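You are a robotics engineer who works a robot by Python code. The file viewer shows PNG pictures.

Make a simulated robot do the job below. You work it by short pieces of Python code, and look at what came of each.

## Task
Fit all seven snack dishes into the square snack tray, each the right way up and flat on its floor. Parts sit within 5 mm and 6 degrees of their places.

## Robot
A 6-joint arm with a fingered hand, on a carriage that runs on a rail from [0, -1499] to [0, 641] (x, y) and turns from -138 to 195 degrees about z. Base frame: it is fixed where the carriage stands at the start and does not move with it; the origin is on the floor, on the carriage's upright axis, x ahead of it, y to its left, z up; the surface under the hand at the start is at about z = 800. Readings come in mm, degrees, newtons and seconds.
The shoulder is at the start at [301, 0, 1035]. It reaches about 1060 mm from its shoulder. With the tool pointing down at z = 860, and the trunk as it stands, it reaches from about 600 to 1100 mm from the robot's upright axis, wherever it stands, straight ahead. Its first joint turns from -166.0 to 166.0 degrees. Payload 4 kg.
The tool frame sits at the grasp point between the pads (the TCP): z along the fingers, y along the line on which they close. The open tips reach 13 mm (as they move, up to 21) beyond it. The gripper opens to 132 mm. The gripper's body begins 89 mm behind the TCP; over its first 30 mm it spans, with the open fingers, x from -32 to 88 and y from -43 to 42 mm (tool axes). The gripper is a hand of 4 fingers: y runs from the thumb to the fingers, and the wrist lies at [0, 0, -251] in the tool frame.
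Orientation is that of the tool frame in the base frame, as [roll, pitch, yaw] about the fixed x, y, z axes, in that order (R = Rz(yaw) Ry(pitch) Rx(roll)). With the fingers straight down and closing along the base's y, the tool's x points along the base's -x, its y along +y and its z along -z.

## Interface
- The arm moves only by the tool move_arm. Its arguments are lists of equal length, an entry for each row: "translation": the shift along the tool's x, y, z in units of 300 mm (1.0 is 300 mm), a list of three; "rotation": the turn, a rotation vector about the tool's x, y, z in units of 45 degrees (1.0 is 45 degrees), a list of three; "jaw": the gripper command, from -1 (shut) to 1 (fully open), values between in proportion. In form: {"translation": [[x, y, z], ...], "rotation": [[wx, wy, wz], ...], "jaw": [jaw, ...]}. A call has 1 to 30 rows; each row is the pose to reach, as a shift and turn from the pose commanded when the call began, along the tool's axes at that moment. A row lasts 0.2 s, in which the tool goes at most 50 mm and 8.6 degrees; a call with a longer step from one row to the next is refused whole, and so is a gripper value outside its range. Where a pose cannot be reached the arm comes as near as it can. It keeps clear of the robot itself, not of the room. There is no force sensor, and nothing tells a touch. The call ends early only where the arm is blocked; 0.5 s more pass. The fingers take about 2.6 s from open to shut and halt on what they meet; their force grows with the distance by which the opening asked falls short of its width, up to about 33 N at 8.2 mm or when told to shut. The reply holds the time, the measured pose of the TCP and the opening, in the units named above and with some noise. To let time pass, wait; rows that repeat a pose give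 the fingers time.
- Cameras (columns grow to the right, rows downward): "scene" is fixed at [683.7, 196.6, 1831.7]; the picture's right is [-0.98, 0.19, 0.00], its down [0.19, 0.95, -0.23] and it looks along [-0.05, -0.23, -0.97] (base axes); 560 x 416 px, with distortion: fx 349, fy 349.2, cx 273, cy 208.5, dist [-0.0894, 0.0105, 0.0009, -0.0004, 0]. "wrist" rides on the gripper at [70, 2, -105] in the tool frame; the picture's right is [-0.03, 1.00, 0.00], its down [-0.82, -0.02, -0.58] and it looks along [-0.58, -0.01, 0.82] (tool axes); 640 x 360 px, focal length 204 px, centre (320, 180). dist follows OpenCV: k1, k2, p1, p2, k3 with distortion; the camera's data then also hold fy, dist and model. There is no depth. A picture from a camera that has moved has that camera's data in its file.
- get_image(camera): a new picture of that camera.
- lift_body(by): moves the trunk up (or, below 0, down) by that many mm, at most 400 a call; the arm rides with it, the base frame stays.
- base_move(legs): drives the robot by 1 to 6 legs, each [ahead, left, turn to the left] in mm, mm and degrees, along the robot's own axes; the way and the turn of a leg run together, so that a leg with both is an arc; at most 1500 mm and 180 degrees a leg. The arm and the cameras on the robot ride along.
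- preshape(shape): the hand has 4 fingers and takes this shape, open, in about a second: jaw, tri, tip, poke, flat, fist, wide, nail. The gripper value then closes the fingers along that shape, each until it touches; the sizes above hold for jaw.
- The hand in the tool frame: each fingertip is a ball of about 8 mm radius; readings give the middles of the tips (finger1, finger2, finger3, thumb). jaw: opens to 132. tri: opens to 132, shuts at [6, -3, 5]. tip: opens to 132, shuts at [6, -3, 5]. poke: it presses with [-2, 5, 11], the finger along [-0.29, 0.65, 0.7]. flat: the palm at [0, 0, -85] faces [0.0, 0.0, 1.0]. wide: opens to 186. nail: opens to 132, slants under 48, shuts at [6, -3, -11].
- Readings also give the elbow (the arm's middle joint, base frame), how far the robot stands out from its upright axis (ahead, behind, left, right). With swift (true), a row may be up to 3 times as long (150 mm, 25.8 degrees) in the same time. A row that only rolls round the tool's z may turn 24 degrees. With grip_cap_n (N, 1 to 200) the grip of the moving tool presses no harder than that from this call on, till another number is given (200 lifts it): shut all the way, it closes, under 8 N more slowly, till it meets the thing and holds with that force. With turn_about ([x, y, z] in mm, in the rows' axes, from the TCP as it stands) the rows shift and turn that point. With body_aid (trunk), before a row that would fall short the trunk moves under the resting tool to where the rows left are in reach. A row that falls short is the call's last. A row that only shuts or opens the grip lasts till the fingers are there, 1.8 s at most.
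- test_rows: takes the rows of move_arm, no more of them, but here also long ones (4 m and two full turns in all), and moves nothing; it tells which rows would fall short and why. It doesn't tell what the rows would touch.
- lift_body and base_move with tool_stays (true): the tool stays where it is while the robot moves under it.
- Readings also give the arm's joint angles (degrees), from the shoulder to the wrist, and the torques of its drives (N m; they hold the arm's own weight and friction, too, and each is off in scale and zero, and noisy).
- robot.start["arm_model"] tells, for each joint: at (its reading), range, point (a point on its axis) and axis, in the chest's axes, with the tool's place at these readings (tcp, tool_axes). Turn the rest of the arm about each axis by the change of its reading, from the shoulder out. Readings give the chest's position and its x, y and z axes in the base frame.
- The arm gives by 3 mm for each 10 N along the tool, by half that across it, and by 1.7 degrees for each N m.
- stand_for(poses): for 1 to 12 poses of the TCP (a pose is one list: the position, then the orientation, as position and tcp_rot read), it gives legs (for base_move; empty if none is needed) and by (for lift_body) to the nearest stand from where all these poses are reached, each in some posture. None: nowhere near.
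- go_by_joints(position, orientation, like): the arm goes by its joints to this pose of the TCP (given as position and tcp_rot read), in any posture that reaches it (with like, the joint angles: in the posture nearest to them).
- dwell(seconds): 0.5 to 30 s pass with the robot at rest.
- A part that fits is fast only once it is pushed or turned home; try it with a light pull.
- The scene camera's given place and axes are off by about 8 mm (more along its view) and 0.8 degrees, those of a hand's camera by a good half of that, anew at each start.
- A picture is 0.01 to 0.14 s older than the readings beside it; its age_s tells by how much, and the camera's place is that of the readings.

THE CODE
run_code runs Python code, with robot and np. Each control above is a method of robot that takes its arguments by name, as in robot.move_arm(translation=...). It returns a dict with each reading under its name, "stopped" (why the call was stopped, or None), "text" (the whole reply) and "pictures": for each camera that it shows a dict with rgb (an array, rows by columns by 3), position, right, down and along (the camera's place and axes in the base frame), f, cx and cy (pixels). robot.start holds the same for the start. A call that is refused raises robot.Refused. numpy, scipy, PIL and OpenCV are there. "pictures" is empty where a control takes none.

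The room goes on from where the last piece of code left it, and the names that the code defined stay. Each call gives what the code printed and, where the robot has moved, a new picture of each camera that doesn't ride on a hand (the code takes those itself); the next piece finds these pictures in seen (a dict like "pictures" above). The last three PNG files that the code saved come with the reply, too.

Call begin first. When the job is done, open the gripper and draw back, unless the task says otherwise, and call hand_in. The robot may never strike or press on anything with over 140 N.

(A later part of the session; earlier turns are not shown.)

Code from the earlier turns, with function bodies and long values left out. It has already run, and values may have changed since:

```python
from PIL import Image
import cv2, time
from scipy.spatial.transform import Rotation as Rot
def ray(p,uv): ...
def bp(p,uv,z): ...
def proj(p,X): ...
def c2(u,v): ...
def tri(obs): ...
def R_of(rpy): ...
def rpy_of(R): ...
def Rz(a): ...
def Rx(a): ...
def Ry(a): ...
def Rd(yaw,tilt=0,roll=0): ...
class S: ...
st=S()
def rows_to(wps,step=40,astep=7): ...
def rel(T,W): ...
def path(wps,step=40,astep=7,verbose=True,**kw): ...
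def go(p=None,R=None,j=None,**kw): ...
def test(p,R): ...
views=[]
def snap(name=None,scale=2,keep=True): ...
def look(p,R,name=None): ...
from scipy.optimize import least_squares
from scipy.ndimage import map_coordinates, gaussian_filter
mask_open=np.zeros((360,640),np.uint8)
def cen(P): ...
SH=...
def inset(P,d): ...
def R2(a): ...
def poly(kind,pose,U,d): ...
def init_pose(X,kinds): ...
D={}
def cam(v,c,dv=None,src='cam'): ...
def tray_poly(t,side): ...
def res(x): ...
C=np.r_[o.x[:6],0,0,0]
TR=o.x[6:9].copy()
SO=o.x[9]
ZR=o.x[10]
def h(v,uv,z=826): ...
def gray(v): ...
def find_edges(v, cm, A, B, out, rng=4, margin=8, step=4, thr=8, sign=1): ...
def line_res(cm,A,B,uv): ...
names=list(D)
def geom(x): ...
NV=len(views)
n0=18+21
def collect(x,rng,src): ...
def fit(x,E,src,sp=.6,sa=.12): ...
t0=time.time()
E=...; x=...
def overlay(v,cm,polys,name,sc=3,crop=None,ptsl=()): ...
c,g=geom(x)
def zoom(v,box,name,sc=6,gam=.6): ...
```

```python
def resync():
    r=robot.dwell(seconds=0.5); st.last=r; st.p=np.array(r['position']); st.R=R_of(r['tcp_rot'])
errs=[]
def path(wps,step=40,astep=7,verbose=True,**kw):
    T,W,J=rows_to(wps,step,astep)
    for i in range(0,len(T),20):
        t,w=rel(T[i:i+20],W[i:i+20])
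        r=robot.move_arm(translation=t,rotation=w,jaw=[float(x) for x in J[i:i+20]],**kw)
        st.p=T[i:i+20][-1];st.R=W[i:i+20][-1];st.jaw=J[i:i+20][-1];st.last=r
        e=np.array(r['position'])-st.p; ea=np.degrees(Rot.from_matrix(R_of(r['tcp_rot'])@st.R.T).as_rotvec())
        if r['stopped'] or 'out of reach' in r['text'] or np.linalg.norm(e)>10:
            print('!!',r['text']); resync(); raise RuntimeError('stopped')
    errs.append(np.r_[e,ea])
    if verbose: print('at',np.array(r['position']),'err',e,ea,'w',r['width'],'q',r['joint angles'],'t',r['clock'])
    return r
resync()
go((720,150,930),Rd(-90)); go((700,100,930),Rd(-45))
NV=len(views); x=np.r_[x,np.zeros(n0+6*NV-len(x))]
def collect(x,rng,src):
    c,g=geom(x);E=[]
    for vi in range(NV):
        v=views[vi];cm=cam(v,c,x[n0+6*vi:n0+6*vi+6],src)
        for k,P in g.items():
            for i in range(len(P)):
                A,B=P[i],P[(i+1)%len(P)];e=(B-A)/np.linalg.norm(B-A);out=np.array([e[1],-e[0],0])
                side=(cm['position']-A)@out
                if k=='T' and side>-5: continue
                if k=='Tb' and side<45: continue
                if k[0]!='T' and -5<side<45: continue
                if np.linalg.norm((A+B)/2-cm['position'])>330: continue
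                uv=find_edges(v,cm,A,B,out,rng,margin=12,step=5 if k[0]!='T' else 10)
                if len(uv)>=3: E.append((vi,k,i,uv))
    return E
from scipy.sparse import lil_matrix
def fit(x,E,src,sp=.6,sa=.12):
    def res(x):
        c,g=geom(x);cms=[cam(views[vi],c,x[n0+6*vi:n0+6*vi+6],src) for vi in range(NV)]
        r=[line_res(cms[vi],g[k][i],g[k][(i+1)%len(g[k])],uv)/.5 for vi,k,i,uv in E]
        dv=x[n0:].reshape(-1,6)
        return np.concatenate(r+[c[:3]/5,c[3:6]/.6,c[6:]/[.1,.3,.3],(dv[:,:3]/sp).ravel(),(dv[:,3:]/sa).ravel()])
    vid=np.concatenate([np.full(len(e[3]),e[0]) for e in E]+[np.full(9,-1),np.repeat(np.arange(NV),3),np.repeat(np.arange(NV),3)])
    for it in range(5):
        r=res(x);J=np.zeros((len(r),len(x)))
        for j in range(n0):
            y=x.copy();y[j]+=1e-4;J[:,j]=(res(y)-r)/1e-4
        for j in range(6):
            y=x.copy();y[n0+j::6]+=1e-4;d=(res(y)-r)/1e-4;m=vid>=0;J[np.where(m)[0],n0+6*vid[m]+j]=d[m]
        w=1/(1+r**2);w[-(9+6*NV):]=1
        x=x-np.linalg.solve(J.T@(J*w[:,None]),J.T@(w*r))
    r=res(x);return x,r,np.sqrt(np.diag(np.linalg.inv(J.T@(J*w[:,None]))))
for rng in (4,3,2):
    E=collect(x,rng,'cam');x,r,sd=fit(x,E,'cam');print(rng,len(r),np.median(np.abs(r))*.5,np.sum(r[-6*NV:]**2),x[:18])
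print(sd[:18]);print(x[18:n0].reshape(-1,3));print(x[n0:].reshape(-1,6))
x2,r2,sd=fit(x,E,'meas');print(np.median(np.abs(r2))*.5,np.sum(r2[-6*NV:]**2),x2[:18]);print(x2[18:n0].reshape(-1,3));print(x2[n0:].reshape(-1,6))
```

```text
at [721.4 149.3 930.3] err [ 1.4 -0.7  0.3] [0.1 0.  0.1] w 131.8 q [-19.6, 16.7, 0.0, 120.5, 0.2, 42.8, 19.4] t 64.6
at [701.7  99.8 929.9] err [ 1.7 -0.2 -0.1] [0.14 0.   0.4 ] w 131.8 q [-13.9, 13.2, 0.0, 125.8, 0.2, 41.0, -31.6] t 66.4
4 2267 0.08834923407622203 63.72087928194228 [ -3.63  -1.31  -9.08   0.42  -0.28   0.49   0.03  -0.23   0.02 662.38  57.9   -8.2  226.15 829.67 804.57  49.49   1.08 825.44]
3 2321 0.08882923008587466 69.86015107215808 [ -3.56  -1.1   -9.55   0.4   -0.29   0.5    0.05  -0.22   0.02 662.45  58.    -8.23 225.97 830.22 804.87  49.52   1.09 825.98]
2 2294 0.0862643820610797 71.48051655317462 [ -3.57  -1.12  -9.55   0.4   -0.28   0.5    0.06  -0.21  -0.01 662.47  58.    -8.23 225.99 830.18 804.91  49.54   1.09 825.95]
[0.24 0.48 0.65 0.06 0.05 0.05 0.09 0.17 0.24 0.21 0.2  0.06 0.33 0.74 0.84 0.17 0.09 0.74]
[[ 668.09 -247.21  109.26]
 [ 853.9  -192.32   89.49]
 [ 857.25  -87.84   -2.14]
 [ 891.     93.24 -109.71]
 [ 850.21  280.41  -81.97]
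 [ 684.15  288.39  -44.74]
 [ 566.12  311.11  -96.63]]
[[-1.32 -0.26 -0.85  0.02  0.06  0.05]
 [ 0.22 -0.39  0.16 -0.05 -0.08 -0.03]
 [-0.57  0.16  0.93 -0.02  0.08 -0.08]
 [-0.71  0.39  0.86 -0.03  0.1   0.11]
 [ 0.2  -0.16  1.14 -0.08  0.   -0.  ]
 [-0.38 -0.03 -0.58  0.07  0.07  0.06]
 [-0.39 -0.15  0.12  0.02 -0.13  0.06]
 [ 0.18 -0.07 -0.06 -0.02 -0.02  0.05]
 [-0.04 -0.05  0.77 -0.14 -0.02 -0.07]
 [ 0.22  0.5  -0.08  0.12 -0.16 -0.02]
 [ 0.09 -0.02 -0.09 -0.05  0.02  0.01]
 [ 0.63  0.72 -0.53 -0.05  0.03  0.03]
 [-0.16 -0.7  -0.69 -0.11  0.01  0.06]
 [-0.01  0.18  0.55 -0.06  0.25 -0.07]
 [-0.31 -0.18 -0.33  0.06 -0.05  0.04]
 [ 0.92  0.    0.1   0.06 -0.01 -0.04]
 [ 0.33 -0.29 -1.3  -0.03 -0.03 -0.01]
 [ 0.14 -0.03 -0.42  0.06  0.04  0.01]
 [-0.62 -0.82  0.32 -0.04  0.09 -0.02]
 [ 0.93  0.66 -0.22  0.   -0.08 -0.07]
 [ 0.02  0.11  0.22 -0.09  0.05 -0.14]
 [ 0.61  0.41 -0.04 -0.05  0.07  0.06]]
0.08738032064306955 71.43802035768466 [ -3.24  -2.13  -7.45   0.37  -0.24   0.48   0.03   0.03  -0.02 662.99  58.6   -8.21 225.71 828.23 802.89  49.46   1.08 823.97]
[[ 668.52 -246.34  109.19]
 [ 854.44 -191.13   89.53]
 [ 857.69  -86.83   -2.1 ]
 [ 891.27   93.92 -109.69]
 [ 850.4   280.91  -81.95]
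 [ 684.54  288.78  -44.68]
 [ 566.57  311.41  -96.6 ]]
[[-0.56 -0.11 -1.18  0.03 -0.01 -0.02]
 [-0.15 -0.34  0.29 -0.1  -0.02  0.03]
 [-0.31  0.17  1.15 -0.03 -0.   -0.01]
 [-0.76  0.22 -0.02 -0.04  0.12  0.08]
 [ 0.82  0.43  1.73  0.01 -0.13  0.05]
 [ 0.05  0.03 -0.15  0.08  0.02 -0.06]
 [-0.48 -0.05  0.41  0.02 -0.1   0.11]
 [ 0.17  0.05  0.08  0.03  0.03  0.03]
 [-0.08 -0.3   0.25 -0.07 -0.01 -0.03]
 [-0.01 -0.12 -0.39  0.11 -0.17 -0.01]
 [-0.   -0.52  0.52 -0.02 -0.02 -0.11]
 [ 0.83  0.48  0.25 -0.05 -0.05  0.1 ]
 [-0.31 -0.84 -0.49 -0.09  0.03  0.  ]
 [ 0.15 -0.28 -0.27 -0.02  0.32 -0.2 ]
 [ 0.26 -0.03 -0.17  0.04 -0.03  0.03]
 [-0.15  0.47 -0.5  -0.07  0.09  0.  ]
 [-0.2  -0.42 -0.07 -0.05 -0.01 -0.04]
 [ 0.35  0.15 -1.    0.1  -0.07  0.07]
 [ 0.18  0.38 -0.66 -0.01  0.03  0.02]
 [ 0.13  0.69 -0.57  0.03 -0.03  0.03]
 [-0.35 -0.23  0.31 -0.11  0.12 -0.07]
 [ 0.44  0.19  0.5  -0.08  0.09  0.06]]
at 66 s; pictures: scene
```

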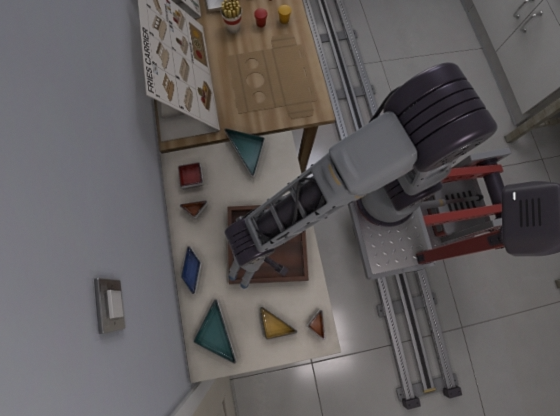

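```python
c,g=geom(x)
# inner rim edge and floor line of the tray
for vi in (1,3,5,7,16,17,18,2,0,6,14):
    v=views[vi];cm=cam(v,c,x[n0+6*vi:n0+6*vi+6]); gg=gaussian_filter(v['rgb'].astype(float).mean(2),.3)
    tr=x[9:12];zr=x[13]
    for i in range(4):
        n=R2(tr[2]+90*i)@[0,-1.];t=R2(tr[2]+90*i)@[1.,0]
        dist=(np.r_[tr[:2]+n*101,0]-cm['position'])[:2]@n; H=cm['position'][2]-zr
        if dist/H<.45: continue
        ss=np.arange(85,108,.25);prof=[]
        for a in np.arange(-80,81,2):
            X=np.c_[tr[:2]+np.outer(ss,n)+a*t,np.full(len(ss),zr)]
            if ((X-cm['position'])@cm['along']).min()<30: continue
            uv=proj(cm,X)
            if uv.min()<2 or uv[:,0].max()>637 or uv[:,1].max()>357 or v['mask'][uv[:,1].astype(int),uv[:,0].astype(int)].any(): continue
            prof.append(map_coordinates(gg,[uv[:,1],uv[:,0]],order=1))
        if len(prof)<15: continue
        pr=np.mean(prof,0);d=pr[4:]-pr[:-4];s=ss[2:-2];a=s[np.argmax(d)];b=s[np.argmin(d)]
        print(vi,i,len(prof),'inner half',a,'floor line',b,'depth %.1f'%((a-b)*H/(dist-(101-b))),'dist/H %.2f'%(dist/H))
# how near the truth is the commanded pose?
for vi in range(19):
    v=views[vi];cm=cam(v,c,x[n0+6*vi:n0+6*vi+6]);a=cam(v,c,None,'cmd');b=cam(v,c,None,'meas');d=cam(v,c)
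    print(vi,cm['position']-a['position'],cm['position']-b['position'],cm['position']-d['position'])
```

```text
1 1 81 inner half 101.0 floor line 91.25 depth 10.8 dist/H 0.95
1 2 81 inner half 101.25 floor line 92.0 depth 18.0 dist/H 0.55
3 0 81 inner half 101.25 floor line 92.25 depth 17.8 dist/H 0.55
3 3 55 inner half 101.25 floor line 95.75 depth 11.1 dist/H 0.52
5 0 81 inner half 101.25 floor line 91.75 depth 18.8 dist/H 0.55
5 3 81 inner half 101.5 floor line 91.25 depth 11.1 dist/H 0.97
7 0 65 inner half 101.75 floor line 90.0 depth 11.6 dist/H 1.07
7 3 29 inner half 101.5 floor line 94.25 depth 11.5 dist/H 0.66
16 0 41 inner half 101.5 floor line 87.5 depth 28.8 dist/H 0.57
16 1 77 inner half 101.25 floor line 92.25 depth 11.1 dist/H 0.87
16 2 37 inner half 101.0 floor line 90.75 depth 16.4 dist/H 0.69
17 0 65 inner half 101.5 floor line 86.5 depth 21.1 dist/H 0.79
17 1 76 inner half 101.25 floor line 92.5 depth 10.9 dist/H 0.85
18 1 64 inner half 101.25 floor line 93.25 depth 11.0 dist/H 0.77
18 2 77 inner half 101.0 floor line 91.5 depth 11.0 dist/H 0.92
2 1 18 inner half 101.0 floor line 92.5 depth 11.0 dist/H 0.82
2 2 36 inner half 102.5 floor line 106.75 depth -2.4 dist/H 1.75
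0 0 54 inner half 101.75 floor line 87.5 depth 12.1 dist/H 1.25
0 1 35 inner half 101.25 floor line 92.25 depth 10.9 dist/H 0.87
6 0 58 inner half 101.75 floor line 105.25 depth -2.0 dist/H 1.70
14 1 61 inner half 101.25 floor line 85.75 depth 11.0 dist/H 1.51
0 [ 0.66  0.94 -1.36] [-0.83 -0.26 -1.39] [-1.32 -0.26 -0.85]
1 [-2.08 -1.19  0.35] [-1.28  0.1   0.36] [ 0.22 -0.39  0.16]
2 [-1.48 -0.65  1.82] [-0.48 -0.55  1.02] [-0.57  0.16  0.93]
3 [ 0.6  -1.58 -1.36] [-1.2  -0.77 -0.1 ] [-0.71  0.39  0.86]
4 [-1.31 -1.67  0.44] [ 0.43 -0.97  1.98] [ 0.2  -0.16  1.14]
5 [ 0.62 -0.19  0.  ] [-1.07 -0.78 -0.06] [-0.38 -0.03 -0.58]
6 [-0.16 -0.65 -0.7 ] [-1.26 -0.24  0.43] [-0.39 -0.15  0.12]
7 [-0.09 -1.36 -0.85] [ 0.11 -0.56  0.05] [ 0.18 -0.07 -0.06]
8 [ 0.38 -1.85 -0.82] [-0.12 -1.75 -0.12] [-0.04 -0.05  0.77]
9 [ 0.84 -0.5   0.13] [-0.75 -1.4  -0.08] [ 0.22  0.5  -0.08]
10 [-0.81 -0.41  0.11] [-0.4  -1.74  0.55] [ 0.09 -0.02 -0.09]
11 [-1.36  2.34 -0.71] [ 0.86 -0.05  0.32] [ 0.63  0.72 -0.53]
12 [-0.66  1.13 -1.18] [-0.35 -1.37 -0.55] [-0.16 -0.7  -0.69]
13 [ 0.67 -0.41 -0.66] [-0.24 -0.65 -0.36] [-0.01  0.18  0.55]
14 [ 0.17 -1.4  -0.66] [ 0.25  0.02 -0.18] [-0.31 -0.18 -0.33]
15 [-0.89 -0.92  0.28] [-0.51  0.7  -0.74] [0.92 0.   0.1 ]
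16 [-0.18  0.8  -1.11] [-0.49 -0.57 -0.07] [ 0.33 -0.29 -1.3 ]
17 [-0.69 -1.06 -0.26] [-0.29 -1.08 -1.04] [ 0.14 -0.03 -0.42]
18 [0.15 0.19 0.51] [ 0.18  1.03 -0.54] [-0.62 -0.82  0.32]
at 66 s; pictures: none, as the robot has not moved
```

```python
go((680,55,900),Rd(0))
def jw(w,full=132.): return 2*w/full-1
ims=[]
for shape in ('jaw','tri','tip','nail'):
    r=robot.preshape(shape=shape); st.jaw=1
    print(shape,r['width'],r['fingertips'])
    for w in (24,4):
        r=path([(st.p,st.R,jw(w))]*2,verbose=False); print('  ',w,r['width'],r['fingertips'],r['clock'])
        ims.append(snap(keep=False)['rgb'][60:360,120:520])
im=np.vstack([np.hstack(ims[0::2]),np.hstack(ims[1::2])]);Image.fromarray(np.clip((im/255.)**.7*255*1.1,0,255).astype(np.uint8)).save('a.png')
```

```text
at [680.1  55.2 899.4] err [ 0.1  0.2 -0.6] [0.3 0.3 0.4] w 131.8 q [-8.1, 13.5, 0.0, 131.8, 0.4, 34.9, -82.5] t 68.2
jaw 131.8 [[18.1, 74.7, 4.8], [-18.1, 74.1, 4.8], [-18.2, -73.9, 5.5], [17.9, -73.7, 5.3]]
   24 24.0 [[17.8, 20.0, 5.6], [-18.1, 20.5, 5.2], [-17.3, -19.6, 5.0], [17.7, -20.3, 4.5]] 71.6
   4 3.9 [[18.2, 5.9, 4.0], [-18.0, 6.9, 4.1], [-18.5, -6.9, 4.2], [18.1, -6.8, 3.6]] 73.0
tri 122.2 [[18.0, 71.7, 6.2], [-17.8, 73.1, 6.1], [-18.3, -73.3, 6.6], [18.2, -73.5, 6.3]]
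   24 24.4 [[18.0, 18.6, 5.1], [-18.0, 18.9, 4.6], [-17.8, -19.3, 4.7], [18.7, -19.7, 5.1]] 76.7
   4 3.2 [[17.6, 9.9, 4.9], [-18.4, 8.8, 5.4], [-17.4, -9.1, 4.9], [18.6, -10.7, 5.0]] 78.3
tip 125.1 [[17.5, 73.0, 6.4], [-17.9, 72.9, 6.4], [-17.5, -72.6, 6.2], [18.4, -74.5, 5.5]]
   24 23.4 [[18.6, 19.3, 5.7], [-17.7, 19.1, 5.5], [-17.8, -18.7, 5.5], [18.2, -20.3, 4.6]] 81.9
   4 2.7 [[17.6, 8.3, 4.4], [-18.4, 8.1, 4.1], [-18.8, -8.0, 5.2], [17.7, -9.1, 4.7]] 83.3
nail 131.5 [[18.3, 73.0, 5.6], [-18.7, 73.2, 6.1], [-17.8, -73.4, 6.2], [17.0, -75.0, 5.8]]
   24 22.0 [[18.1, 16.7, -11.7], [-18.6, 17.6, -11.7], [-17.9, -16.8, -11.4], [18.0, -20.2, -11.5]] 86.9
   4 4.6 [[17.5, 9.4, -11.3], [-17.8, 8.8, -11.9], [-18.0, -8.7, -11.3], [18.2, -10.2, -10.9]] 88.3
at 88 s; pictures: scene, a.png
```

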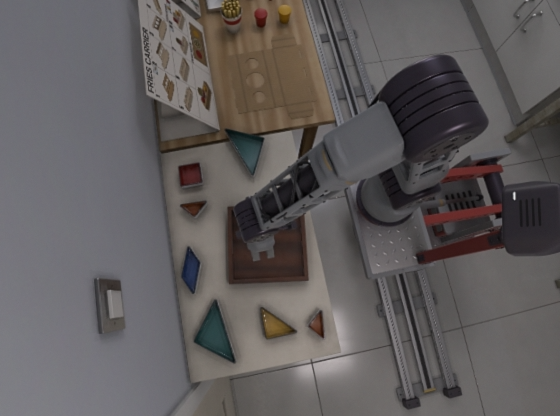

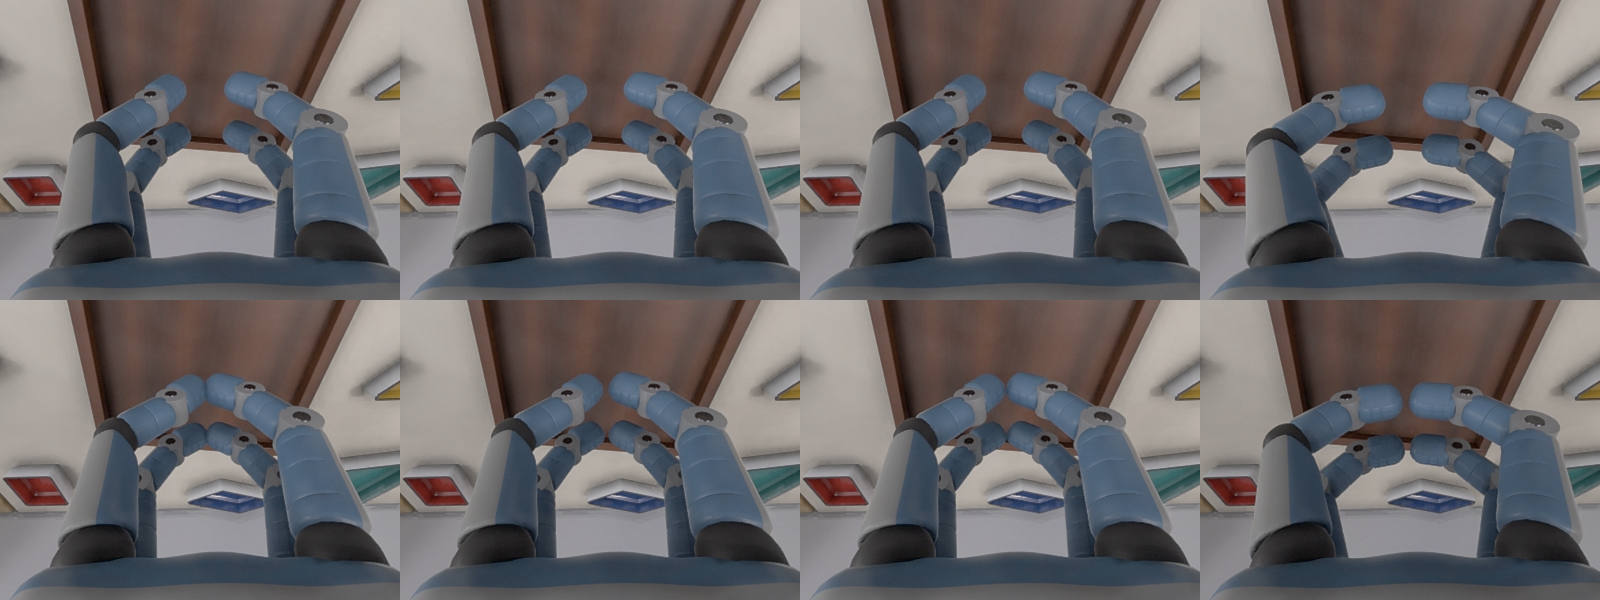

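```python
robot.preshape(shape='jaw'); st.jaw=1
path([(st.p,st.R,jw(14))]*2)
go((680,55,850),step=25)
for z in np.arange(837,825,-1.):
    r=go((680,55,z),verbose=False); ft=np.array(r['fingertips'])
    print(z,r['position'],r['tcp_rot'],r['joint torques'],ft[:,2],r['width'])
    if r['position'][2]-z>3: break
go((680,55,860))
```

```text
at [680.2  55.3 899.6] err [ 0.2  0.3 -0.4] [ 0.3  0.2 -0. ] w 14.5 q [-8.2, 13.5, 0.0, 131.8, 0.3, 34.9, -82.2] t 92.2
at [679.9  54.1 849.3] err [-0.1 -0.9 -0.7] [ 0.3  0.2 -0. ] w 14.5 q [-8.0, 19.9, 0.0, 133.8, 0.4, 26.5, -82.5] t 93.2
837.0 [680.2, 54.6, 837.3] [179.7, -0.2, -180.0] [0.87, -17.64, -0.82, -4.25, 0.22, 0.27, 0.02] [4.9 4.5 5.2 4.9] 14.5
836.0 [680.4, 54.3, 836.0] [179.7, -0.2, -180.0] [0.9, -17.97, -0.84, -4.19, 0.16, 0.29, 0.05] [4.9 4.5 5.2 4.9] 14.5
835.0 [680.4, 54.3, 836.1] [179.7, -0.2, -180.0] [0.78, -18.03, -1.08, -4.39, 0.13, 0.33, 0.02] [4.9 4.5 5.2 4.9] 14.5
834.0 [681.8, 55.0, 835.0] [179.8, -0.2, -180.0] [0.77, -17.43, -0.95, -4.57, 0.13, 0.3, 0.1] [4.9 4.5 5.2 4.9] 14.5
833.0 [681.0, 55.2, 833.3] [179.7, -0.2, -180.0] [1.0, -17.5, -0.93, -4.01, 0.24, 0.25, -0.02] [4.9 4.5 5.2 4.9] 14.5
832.0 [680.7, 56.0, 832.1] [179.7, -0.2, -180.0] [0.88, -17.92, -0.83, -4.16, 0.21, 0.3, 0.03] [4.9 4.5 5.2 4.9] 14.5
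831.0 [680.6, 55.9, 831.8] [179.8, -0.2, -180.0] [0.53, -17.54, -0.96, -3.57, 0.05, 0.26, 0.03] [4.9 4.5 5.2 4.9] 14.5
830.0 [680.5, 55.1, 832.2] [179.7, -0.1, -180.0] [1.46, -16.72, -0.98, -3.47, 0.12, 0.38, -0.01] [4.9 5.3 5.2 4.9] 14.4
829.0 [680.6, 54.9, 832.1] [179.8, -0.1, -180.0] [0.59, -15.18, -0.93, -3.0, 0.04, 0.03, 0.0] [4.9 5.3 5.  4.9] 14.6
at [681.   54.1 861. ] err [ 1.  -0.9  1. ] [ 0.3  0.1 -0. ] w 14.1 q [-8.1, 18.4, 0.0, 133.3, 0.4, 28.4, -82.4] t 98.2
at 98 s; pictures: scene
```

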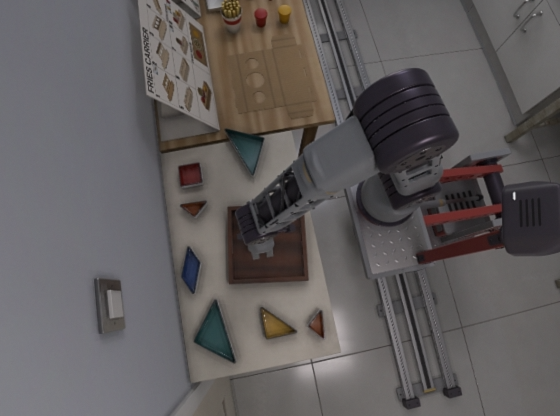

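```python
tc0=np.mean([v['mR'].T@(v['position']-v['mp']) for v in views],0)
def orth(M): u,_,vt=np.linalg.svd(M);return u@vt
Rc0=orth(np.mean([v['mR'].T@np.c_[v['right'],v['down'],v['along']] for v in views],0));print(tc0,Rc0*100)
def base_cam(v):
    if 'Rw' not in v:
        v['Rw']=orth(np.c_[v['right'],v['down'],v['along']]+v['mR']@Rc0);v['pw']=(v['position']+v['mp']+v['mR']@tc0)/2
    return v['pw'],v['Rw']
def cam(v,c=None,dv=None,src=None):
    if c is None: c=C
    pw,Rw=base_cam(v)
    pw=pw+Rw@c[:3];Rw=Rw@Rot.from_rotvec(np.radians(c[3:6])).as_matrix()
    if dv is not None: pw=pw+dv[:3];Rw=Rot.from_rotvec(np.radians(dv[3:])).as_matrix()@Rw
    return {'position':pw,'right':Rw[:,0],'down':Rw[:,1],'along':Rw[:,2],'f':204.*(1+c[6]/100),'cx':319.5+c[7],'cy':179.5+c[8]}
for rng in (3,2):
    E=collect(x,rng,'avg');x,r,sd=fit(x,E,'avg',.4,.09);print(rng,len(r),np.median(np.abs(r))*.5,np.sum(r[-6*NV:]**2),x[:18])
print(x[18:n0].reshape(-1,3));print(x[n0:].reshape(-1,6).std(0))
def chan(v,ch):
    if ch not in v:
        a=v['rgb'].astype(float)
        if ch=='g': v[ch]=gaussian_filter(a.min(2),.5)
        if ch=='sat':
            a=gaussian_filter(a,(.5,.5,0)); v[ch]=-100*(a.max(2)-a.min(2))/(a.max(2)+10)
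        if ch=='lum': v[ch]=gaussian_filter(a.mean(2),.5)
    return v[ch]
CH=['g']
def gray(v): return chan(v,CH[0])
def edges(v,cm,A,B,out,ch,**kw):
    CH[0]=ch; r=find_edges(v,cm,A,B,out,**kw); CH[0]='g'; return r
# per-piece, per-edge offsets (outer and inner)
c,g=geom(x)
for k in names:
    P=g[k];o=[];oi=[]
    for i in range(len(P)):
        A,B=P[i],P[(i+1)%len(P)];e=(B-A)/np.linalg.norm(B-A);out=np.array([e[1],-e[0],0]);a=[];b=[];a2=[]
        for vi in range(NV):
            v=views[vi];cm=cam(v,c,x[n0+6*vi:n0+6*vi+6]);side=(cm['position']-A)@out
            if np.linalg.norm((A+B)/2-cm['position'])>260: continue
            if not -5<side<45:
                uv=edges(v,cm,A,B,out,'g',rng=2,margin=12)
                if len(uv): (a if side<0 else a2).extend((bp(cm,uv,A[2])-A)@out)
            if side<0:
                uv=edges(v,cm,A-2.5*out,B-2.5*out,out,'sat',rng=2.5,margin=14,thr=5)
                if len(uv): b.extend((bp(cm,uv,A[2])-A)@out)
        print(k,i,'far outer %.2f (%d) near outer %.2f (%d) inner %.2f +- %.2f (%d)'%(np.median(a),len(a),np.median(a2),len(a2),np.median(b),np.std(b),len(b)))
```

```text
[  69.79    1.38 -104.67] [[ -2.51 -81.59 -57.76]
 [ 99.97  -2.04  -1.46]
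 [  0.01 -57.78  81.62]]
3 2302 0.09270762262386213 75.668177702132 [ -3.27  -1.7   -8.58   0.4   -0.26   0.49   0.04  -0.04  -0.   662.69  58.29  -8.23 225.75 829.35 803.66  49.55   1.13 825.03]
2 2294 0.09103433226481845 77.41609375262529 [ -3.25  -1.71  -8.56   0.41  -0.26   0.5    0.05  -0.01  -0.01 662.69  58.3   -8.24 225.73 829.32 803.66  49.55   1.12 824.98]
[[ 668.58 -246.51  109.29]
 [ 853.96 -191.77   89.47]
 [ 857.29  -87.42   -2.15]
 [ 891.06   93.41 -109.73]
 [ 850.34  280.74  -81.99]
 [ 684.38  288.67  -44.72]
 [ 566.43  311.36  -96.58]]
[0.32 0.26 0.42 0.05 0.07 0.05]
L1 0 far outer -0.31 (29) near outer nan (0) inner -1.29 +- 0.20 (28)
L1 1 far outer nan (0) near outer -0.15 (29) inner nan +- nan (0)
L1 2 far outer -0.36 (13) near outer nan (0) inner -1.01 +- 0.07 (11)
Q 0 far outer -0.09 (22) near outer nan (0) inner -1.77 +- 0.26 (20)
Q 1 far outer nan (0) near outer 0.10 (11) inner nan +- nan (0)
Q 2 far outer -0.42 (11) near outer 0.11 (11) inner -2.75 +- 0.14 (10)
Q 3 far outer -0.06 (22) near outer nan (0) inner -1.80 +- 0.40 (20)
s1 0 far outer 0.04 (18) near outer -0.05 (18) inner -2.06 +- 0.38 (17)
s1 1 far outer 0.03 (22) near outer nan (0) inner -1.94 +- 0.21 (20)
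s1 2 far outer -0.19 (11) near outer 0.12 (33) inner -2.41 +- 0.04 (10)
P 0 far outer nan (0) near outer -0.04 (24) inner nan +- nan (0)
P 1 far outer nan (0) near outer 0.01 (11) inner nan +- nan (0)
P 2 far outer 0.05 (36) near outer nan (0) inner -1.82 +- 0.68 (34)
P 3 far outer 0.03 (13) near outer nan (0) inner -1.83 +- 0.16 (10)
L2 0 far outer nan (0) near outer 0.02 (160) inner nan +- nan (0)
L2 1 far outer 0.01 (69) near outer nan (0) inner -1.63 +- 0.68 (65)
L2 2 far outer 0.16 (23) near outer nan (0) inner -2.66 +- 0.38 (28)
M 0 far outer -0.32 (60) near outer 0.01 (84) inner -2.22 +- 0.49 (59)
M 1 far outer 0.01 (68) near outer -0.12 (29) inner -1.49 +- 0.40 (65)
M 2 far outer -0.06 (88) near outer nan (0) inner -1.83 +- 0.30 (83)
s2 0 far outer -0.01 (18) near outer nan (0) inner -2.50 +- 0.16 (34)
s2 1 far outer -0.11 (11) near outer 0.25 (11) inner -2.14 +- 0.08 (10)
s2 2 far outer 0.16 (10) near outer nan (0) inner -2.08 +- 0.09 (20)
at 98 s; pictures: none, as the robot has not moved
```

```python
C=x[:9].copy();TR=x[9:12].copy();SO=x[12];ZR=x[13];ZTAB=x[14];U=x[15];DI=x[16];HD=21.2;ZF=ZR-11;SI=202.5
for i,k in enumerate(names): D[k]['pose']=x[18+3*i:21+3*i].copy();D[k]['z']=x[17]
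def mk(polys):
    m=np.zeros((360,640),np.uint8)
    for p_ in polys: cv2.fillPoly(m,[np.int32(np.array(p_)+[120,60])],1)
    cv2.fillPoly(m,[np.int32(np.array([(250,720),(320,645),(700,615),(1030,640),(1115,720)])/2)],1)
    return cv2.dilate(m,np.ones((5,5),np.uint8))
mask24=mk([[(55,255),(70,130),(110,100),(150,75),(175,70),(190,85),(183,108),(160,122),(190,122),(192,140),(160,180),(152,255)],[(225,72),(270,72),(300,92),(345,110),(352,135),(378,240),(380,270),(270,255),(268,190),(222,135),(228,120),(258,118),(226,95)]])
maskS=mk([[(55,260),(72,135),(130,95),(170,76),(205,74),(240,74),(290,95),(322,112),(375,240),(375,270),(268,255),(262,180),(225,150),(185,152),(155,185),(155,255)]])
def snap(name=None,scale=2,keep=False):
    st.last=r=robot.dwell(seconds=0.5)
    p=robot.get_image(camera='wrist')['pictures']['wrist']
    p['tp']=st.p.copy();p['tR']=st.R.copy();p['mp']=np.array(r['position']);p['mR']=R_of(r['tcp_rot']);p['w']=r['width']
    p['mask']=mask_open if r['width']>100 else (maskS if r['width']<10 else mask24|(maskS if r['width']<20 else 0))
    if name: zoom(p,(0,0,640,360),name,scale,.75)
    return p
# canonical layout (units of U, origin at the tray's middle): centroid and angle
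LAY={'L2':((-4/3,0),-90),'L1':((0,4/3),180),'s2':((5/3,1),90),'M':((4/3,-4/3),225),'Q':((1,0),45),'s1':((0,-2/3),0),'P':((-.5,-1.5),0)}
def target(k,Us=None):
    Us=Us or (SI-1.0)/4
    c_,a=LAY[k];return np.r_[TR[:2]+R2(TR[2])@(np.array(c_)*Us),TR[2]+a]
def P3(k,pose=None,z=None,d=0):
    pose=D[k]['pose'] if pose is None else pose;P=poly(D[k]['kind'],pose,U,DI+d);return np.c_[P,np.full(len(P),D[k]['z'] if z is None else z)]
def gripframe(k,i,pose=None,shift=0):
    pose=D[k]['pose'] if pose is None else pose;P=P3(k,pose,d=1.4)[:,:2];A,B=P[i],P[(i+1)%len(P)];e=(B-A)/np.linalg.norm(B-A)
    return A+e*((pose[:2]-A)@e+shift),np.degrees(np.arctan2(-e[0],e[1]))
def wrap(a,c=0): return (a-c+180)%360-180+c
def obs_edges(v,cm,P,kind,rng,ontable=True):
    E=[]
    for i in range(len(P)):
        A,B=P[i],P[(i+1)%len(P)];e=(B-A)/np.linalg.norm(B-A);out=np.cross(e,[0,0,1.]);side=(cm['position']-A)@out;H=cm['position'][2]-A[2]
        if kind=='T':
            if side>-5: continue
        elif -5<side<.25*H: continue
        uv=edges(v,cm,A,B,out,'g',rng=rng,margin=10,step=4 if kind!='T' else 6)
        if len(uv)>=3: E.append((i,uv))
    return E
def locate(k,vs,rngs=(4,2.5,2),name=None):
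    pose=D[k]['pose'].copy()
    for rng in rngs:
        cms=[cam(v) for v in vs];E=[(cm,i,uv) for v,cm in zip(vs,cms) for i,uv in obs_edges(v,cm,P3(k,pose),k,rng)]
        def res(q):
            P=P3(k,q);return np.concatenate([line_res(cm,P[i],P[(i+1)%len(P)],uv)/.4 for cm,i,uv in E]+[(q-D[k]['pose'])/3])
        o=least_squares(res,pose,loss='cauchy');pose=o.x
    print(k,pose,'change',pose-D[k]['pose'],'edges',[(i,len(uv)) for _,i,uv in E],'med',np.median(np.abs(o.fun))*.4)
    if name: overlay(vs[-1],cms[-1],[P3(k,pose)],name,2,ptsl=[uv for cm,i,uv in E if cm is cms[-1]])
    return pose
im=np.full((700,700,3),255,np.uint8)
def dr(P,col): cv2.polylines(im,[np.int32(((P[:,:2]-TR[:2])@R2(TR[2])*[3,-3]+350)*16)],True,col,1,cv2.LINE_AA,4)
dr(tray_poly(TR,SI),(0,0,0))
for k in names: dr(P3(k,target(k)),(200,0,0))
Image.fromarray(im).save('a.png')
g_,n_=gripframe('L1',2);print(g_,n_)
go((680,0,900));go(np.r_[g_,880],Rd(wrap(n_+90)),jw(24));v=snap();locate('L1',[v],name='b.png')
```

```text
[ 649.4  -286.33] -115.70913389625773
at [682.5  -1.1 899.5] err [ 2.5 -1.1 -0.5] [ 0.4  0.2 -0. ] w 12.5 q [0.3, 13.2, 0.0, 132.3, 0.5, 34.7, -90.8] t 99.1
at [ 651.2 -288.6  879.9] err [ 1.8  -2.27 -0.1 ] [0.27 0.09 0.31] w 22.1 q [39.4, 22.7, 0.0, 121.2, 0.0, 36.4, -104.0] t 101.4
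L1 [ 668.91 -246.4   109.19] change [ 0.33  0.11 -0.1 ] edges [(0, 20)] med 0.04918561866740717
at 102 s; pictures: scene, a.png, b.png
```

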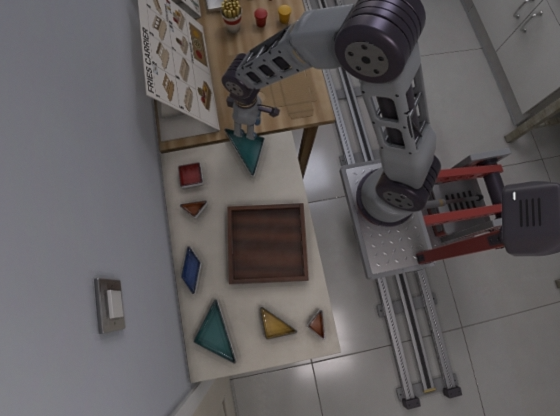

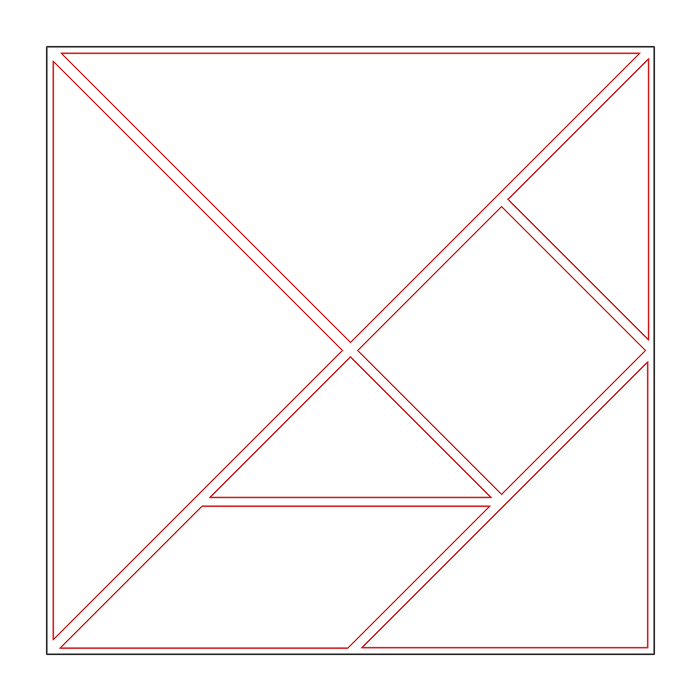

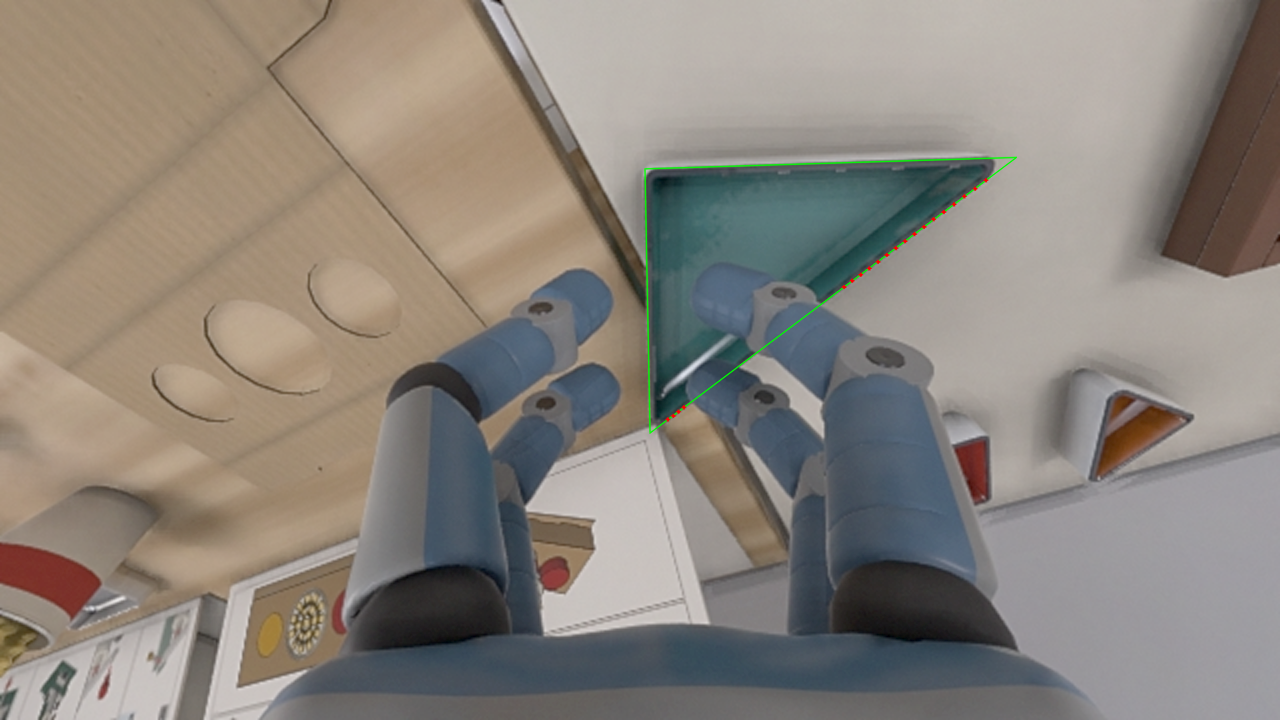

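```python
def tool_of(v,dv=None):
    pw,Rw=base_cam(v)
    if dv is not None: pw=pw+dv[:3];Rw=Rot.from_rotvec(np.radians(dv[3:])).as_matrix()@Rw
    Rt=Rw@Rc0.T; return pw-Rt@tc0,Rt
def precise(p,R,j=None,n=2,tol=.8,gain=.8,**kw):
    p=np.array(p,float);go(p,R,j,verbose=False,**kw)
    for i in range(n+1):
        v=snap();pt,Rt=tool_of(v);e=pt-p;ea=Rot.from_matrix(Rt@R.T).as_rotvec()
        if i==n or (np.linalg.norm(e)<tol and np.degrees(np.linalg.norm(ea))<.25): break
        st.p=st.p+gain*e;st.R=Rot.from_rotvec(gain*ea).as_matrix()@st.R;go(p,R,verbose=False)
    print('precise',pt,'err',e,np.degrees(ea),'w',v['w'],'n',i);return v
def obs_edges(v,cm,P,kind,rng,ontable=True):
    E=[]
    for i in range(len(P)):
        A,B=P[i],P[(i+1)%len(P)];e=(B-A)/np.linalg.norm(B-A);out=np.cross(e,[0,0,1.]);side=(cm['position']-A)@out;H=cm['position'][2]-A[2]
        if kind=='T':
            if side>-5: continue
        elif 3<side<.12*H: continue
        uv=edges(v,cm,A,B,out,'g',rng=rng,margin=10,step=4 if kind!='T' else 6)
        if len(uv)>=3: E.append((i,uv))
    return E
Rg=Rd(wrap(n_+90))
v1=precise(np.r_[g_,845],Rg,step=20)
D['L1']['pose']=locate('L1',[v1]);g_,n_=gripframe('L1',2);Rg=Rd(wrap(n_+90))
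v2=precise(np.r_[g_,824.5],Rg,step=10,n=1);zoom(v2,(140,0,640,300),'a.png',2)
r=path([(st.p,st.R,-1)]*2);print(r['fingertips'])
v3=snap();locate('L1',[v3],name='b.png')
r=go(st.p+[0,0,10],step=4);print(r['fingertips'])
v4=snap('c.png')
```

```text
precise [ 649.81 -286.06  844.56] err [ 0.41  0.27 -0.44] [ 0.06 -0.17 -0.15] w 22.1 n 1
L1 [ 669.77 -244.69  109.43] change [1.19 1.82 0.14] edges [(0, 22), (1, 30), (2, 21)] med 0.2981334163707719
precise [ 650.06 -284.89  823.55] err [-0.64 -0.33 -0.95] [ 0.07 -0.12  0.29] w 22.1 n 1
at [ 649.7 -285.   823. ] err [-0.99 -0.44 -1.5 ] [ 0.05 -0.13  0.27] w 0.0 q [39.2, 28.6, 0.0, 123.3, 0.3, 28.1, -104.2] t 108.3
[[18.2, 6.0, 3.9], [-18.2, 5.4, 5.5], [-17.8, -6.8, 5.0], [18.0, -8.0, 4.2]]
L1 [ 669.54 -244.6   109.15] change [-0.23  0.1  -0.28] edges [(0, 25), (1, 30), (2, 13)] med 0.1548042941326847
at [ 650.8 -284.7  834.2] err [ 0.11 -0.14 -0.3 ] [-0.04 -0.09  0.37] w 0.0 q [39.2, 27.4, 0.0, 123.1, 0.0, 29.4, -103.9] t 109.9
[[18.2, 6.0, 3.9], [-18.2, 5.4, 5.5], [-17.8, -6.8, 5.0], [17.6, -6.4, 4.1]]
at 110 s; pictures: scene, a.png, b.png, c.png
```

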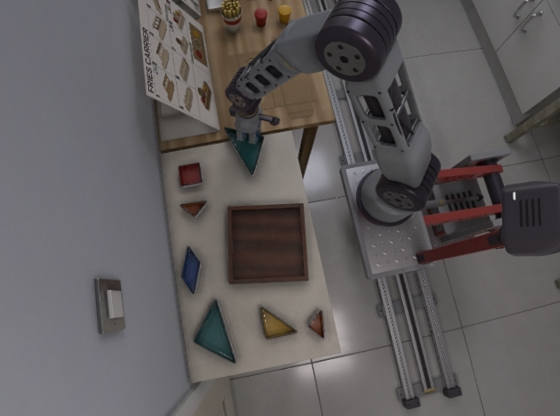

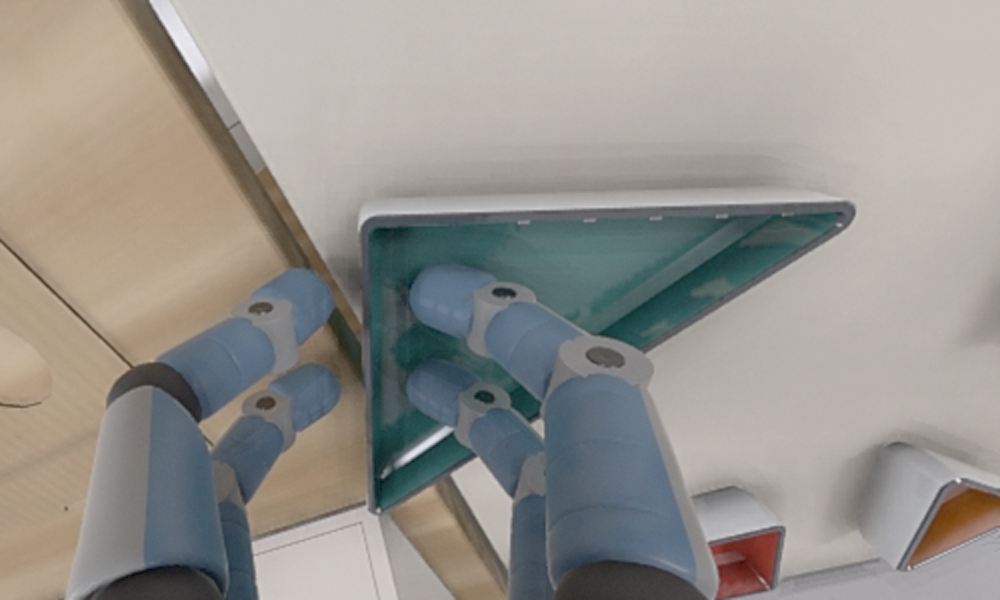

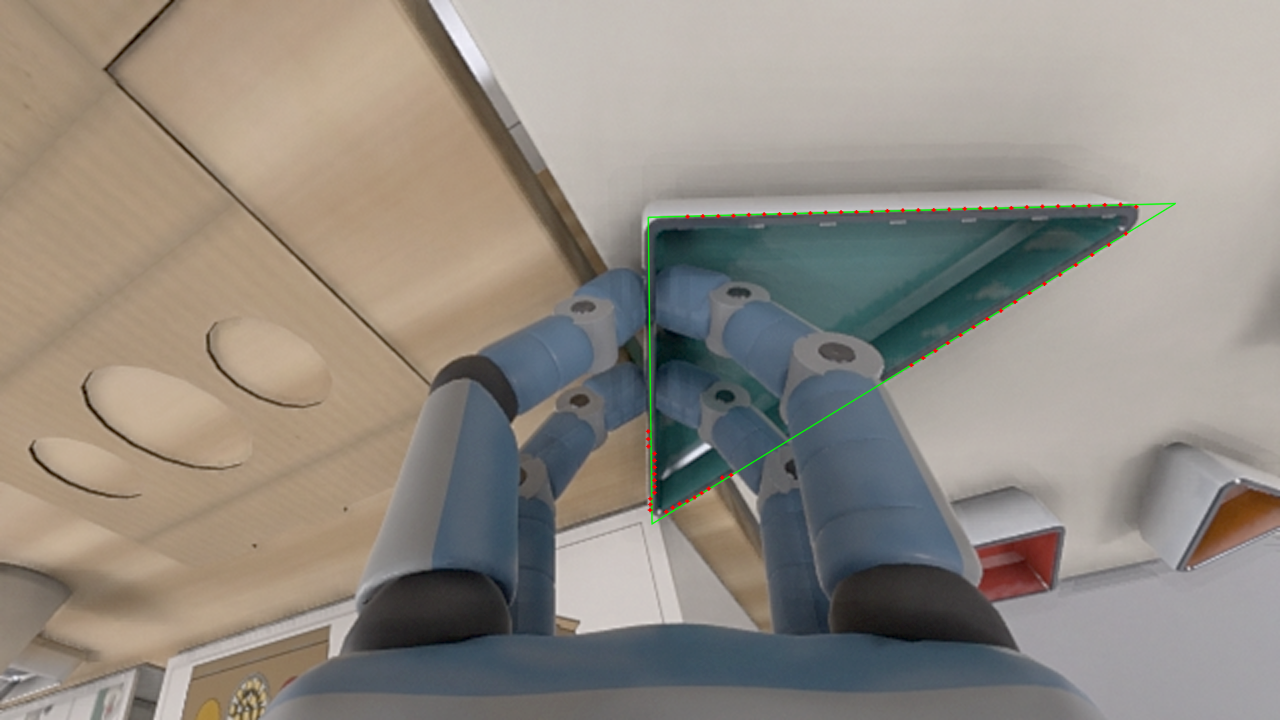

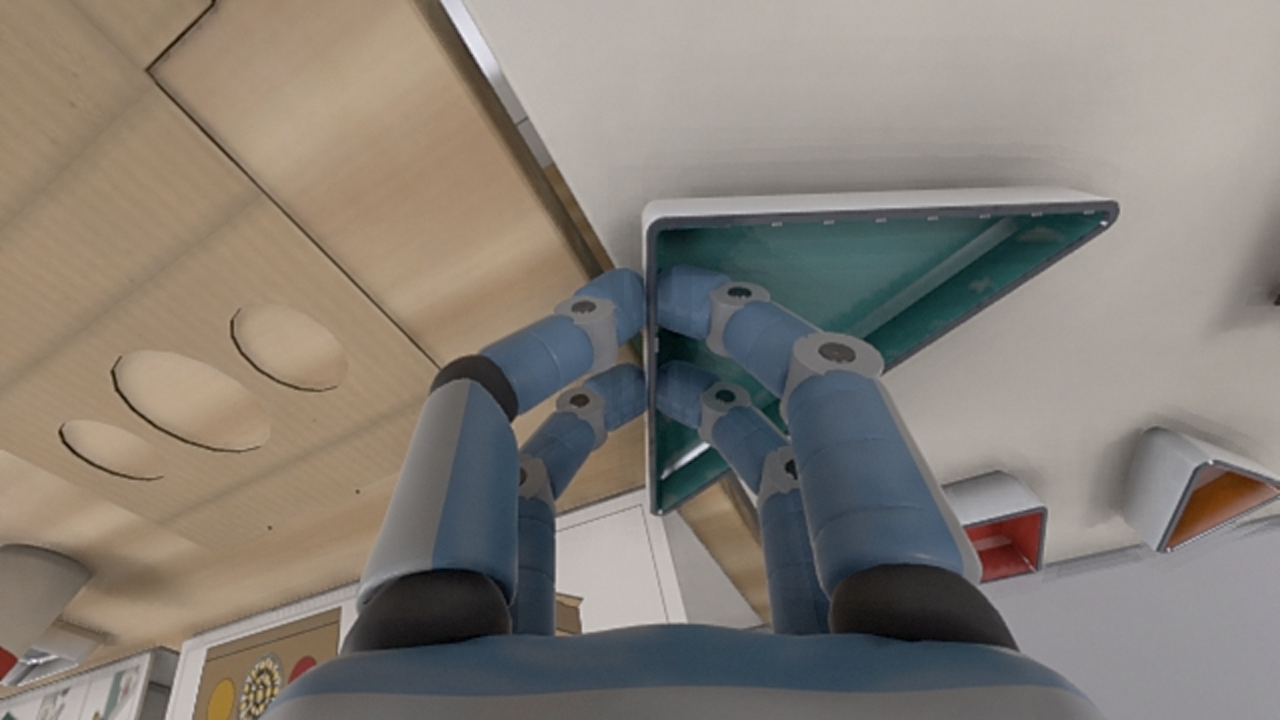

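```python
def local_poly(k,d=0): P=poly(D[k]['kind'],[0,0,0],U,DI+d);return np.c_[P,np.zeros(len(P))]
def inhand_from(k,v,pose=None,z=None):
    pose=D[k]['pose'] if pose is None else pose;pt,Rt=tool_of(v)
    return Rt.T@(np.r_[pose[:2],D[k]['z'] if z is None else z]-pt),Rt.T@Rz(pose[2])
def world_of(H,pt,Rt): return pt+Rt@H[0],Rt@H[1]
def fit_inhand(k,vs,H0,piv=np.array([0,0,5.]),rngs=(6,3,2),name=None,sig=(1,.7,1,6,2,2),skip=(),crop=None):
    q=np.zeros(6);Pl=local_poly(k)
    def Hq(q):
        dR=Rot.from_rotvec(np.radians(q[3:])).as_matrix();return piv+dR@(H0[0]-piv)+q[:3],dR@H0[1]
    def PW(q,v): p,R=world_of(Hq(q),*tool_of(v));return Pl@R.T+p
    cms=[cam(v) for v in vs]
    for rng in rngs:
        E=[(j,i,uv) for j,v in enumerate(vs) for i,uv in obs_edges(v,cms[j],PW(q,v),k,rng) if i not in skip]
        def res(q):
            Ps=[PW(q,v) for v in vs]
            return np.concatenate([line_res(cms[j],Ps[j][i],Ps[j][(i+1)%len(Pl)],uv)/.5 for j,i,uv in E]+[q/sig])
        o=least_squares(res,q,loss='cauchy');q=o.x
    H=Hq(q);p,R=world_of(H,*tool_of(vs[-1]))
    print('inhand d',q,'world',p,rpy_of(R),'edges',[(i,len(uv)) for _,i,uv in E],'med %.2f'%(np.median(np.abs(o.fun))*.5))
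    if name: overlay(vs[-1],cms[-1],[PW(q,vs[-1])],name,3,crop=crop or (130,0,640,300),ptsl=[uv for j,i,uv in E if j==len(vs)-1])
    return H
H0=inhand_from('L1',v3)
H=fit_inhand('L1',[v3],H0);H=fit_inhand('L1',[v4],H0,name='a.png')
go(st.p+[0,0,20],step=7);v5=snap();H=fit_inhand('L1',[v5],H0,name='b.png')
robot.dwell(seconds=3);v6=snap();H=fit_inhand('L1',[v6],H0)
```

```text
inhand d [ 0.38 -0.93  0.08 -0.54  0.13  0.03] world [ 669.03 -245.44  825.31] [ -0.29  -0.48 109.4 ] edges [(0, 27), (1, 30), (2, 11)] med 0.10
inhand d [ 0.43 -1.11 -0.19  1.82 -0.07  0.19] world [ 669.22 -245.65  834.5 ] [  1.33   1.49 109.27] edges [(0, 23), (1, 30), (2, 14)] med 0.10
at [ 650.7 -284.2  853.6] err [ 0.01  0.36 -0.9 ] [-0.04 -0.09  0.37] w 0.0 q [39.1, 25.1, 0.0, 122.7, 0.0, 32.1, -103.8] t 111.2
inhand d [ 0.54 -1.06 -0.29  2.01  0.17  0.23] world [ 669.71 -244.79  853.73] [  1.65   1.43 109.23] edges [(0, 26), (1, 30), (2, 14)] med 0.11
inhand d [ 0.57 -1.11 -0.39  2.01  0.11  0.25] world [ 669.67 -244.81  853.72] [  1.61   1.48 109.21] edges [(0, 26), (1, 30), (2, 14)] med 0.09
at 115 s; pictures: scene, a.png, b.png
```

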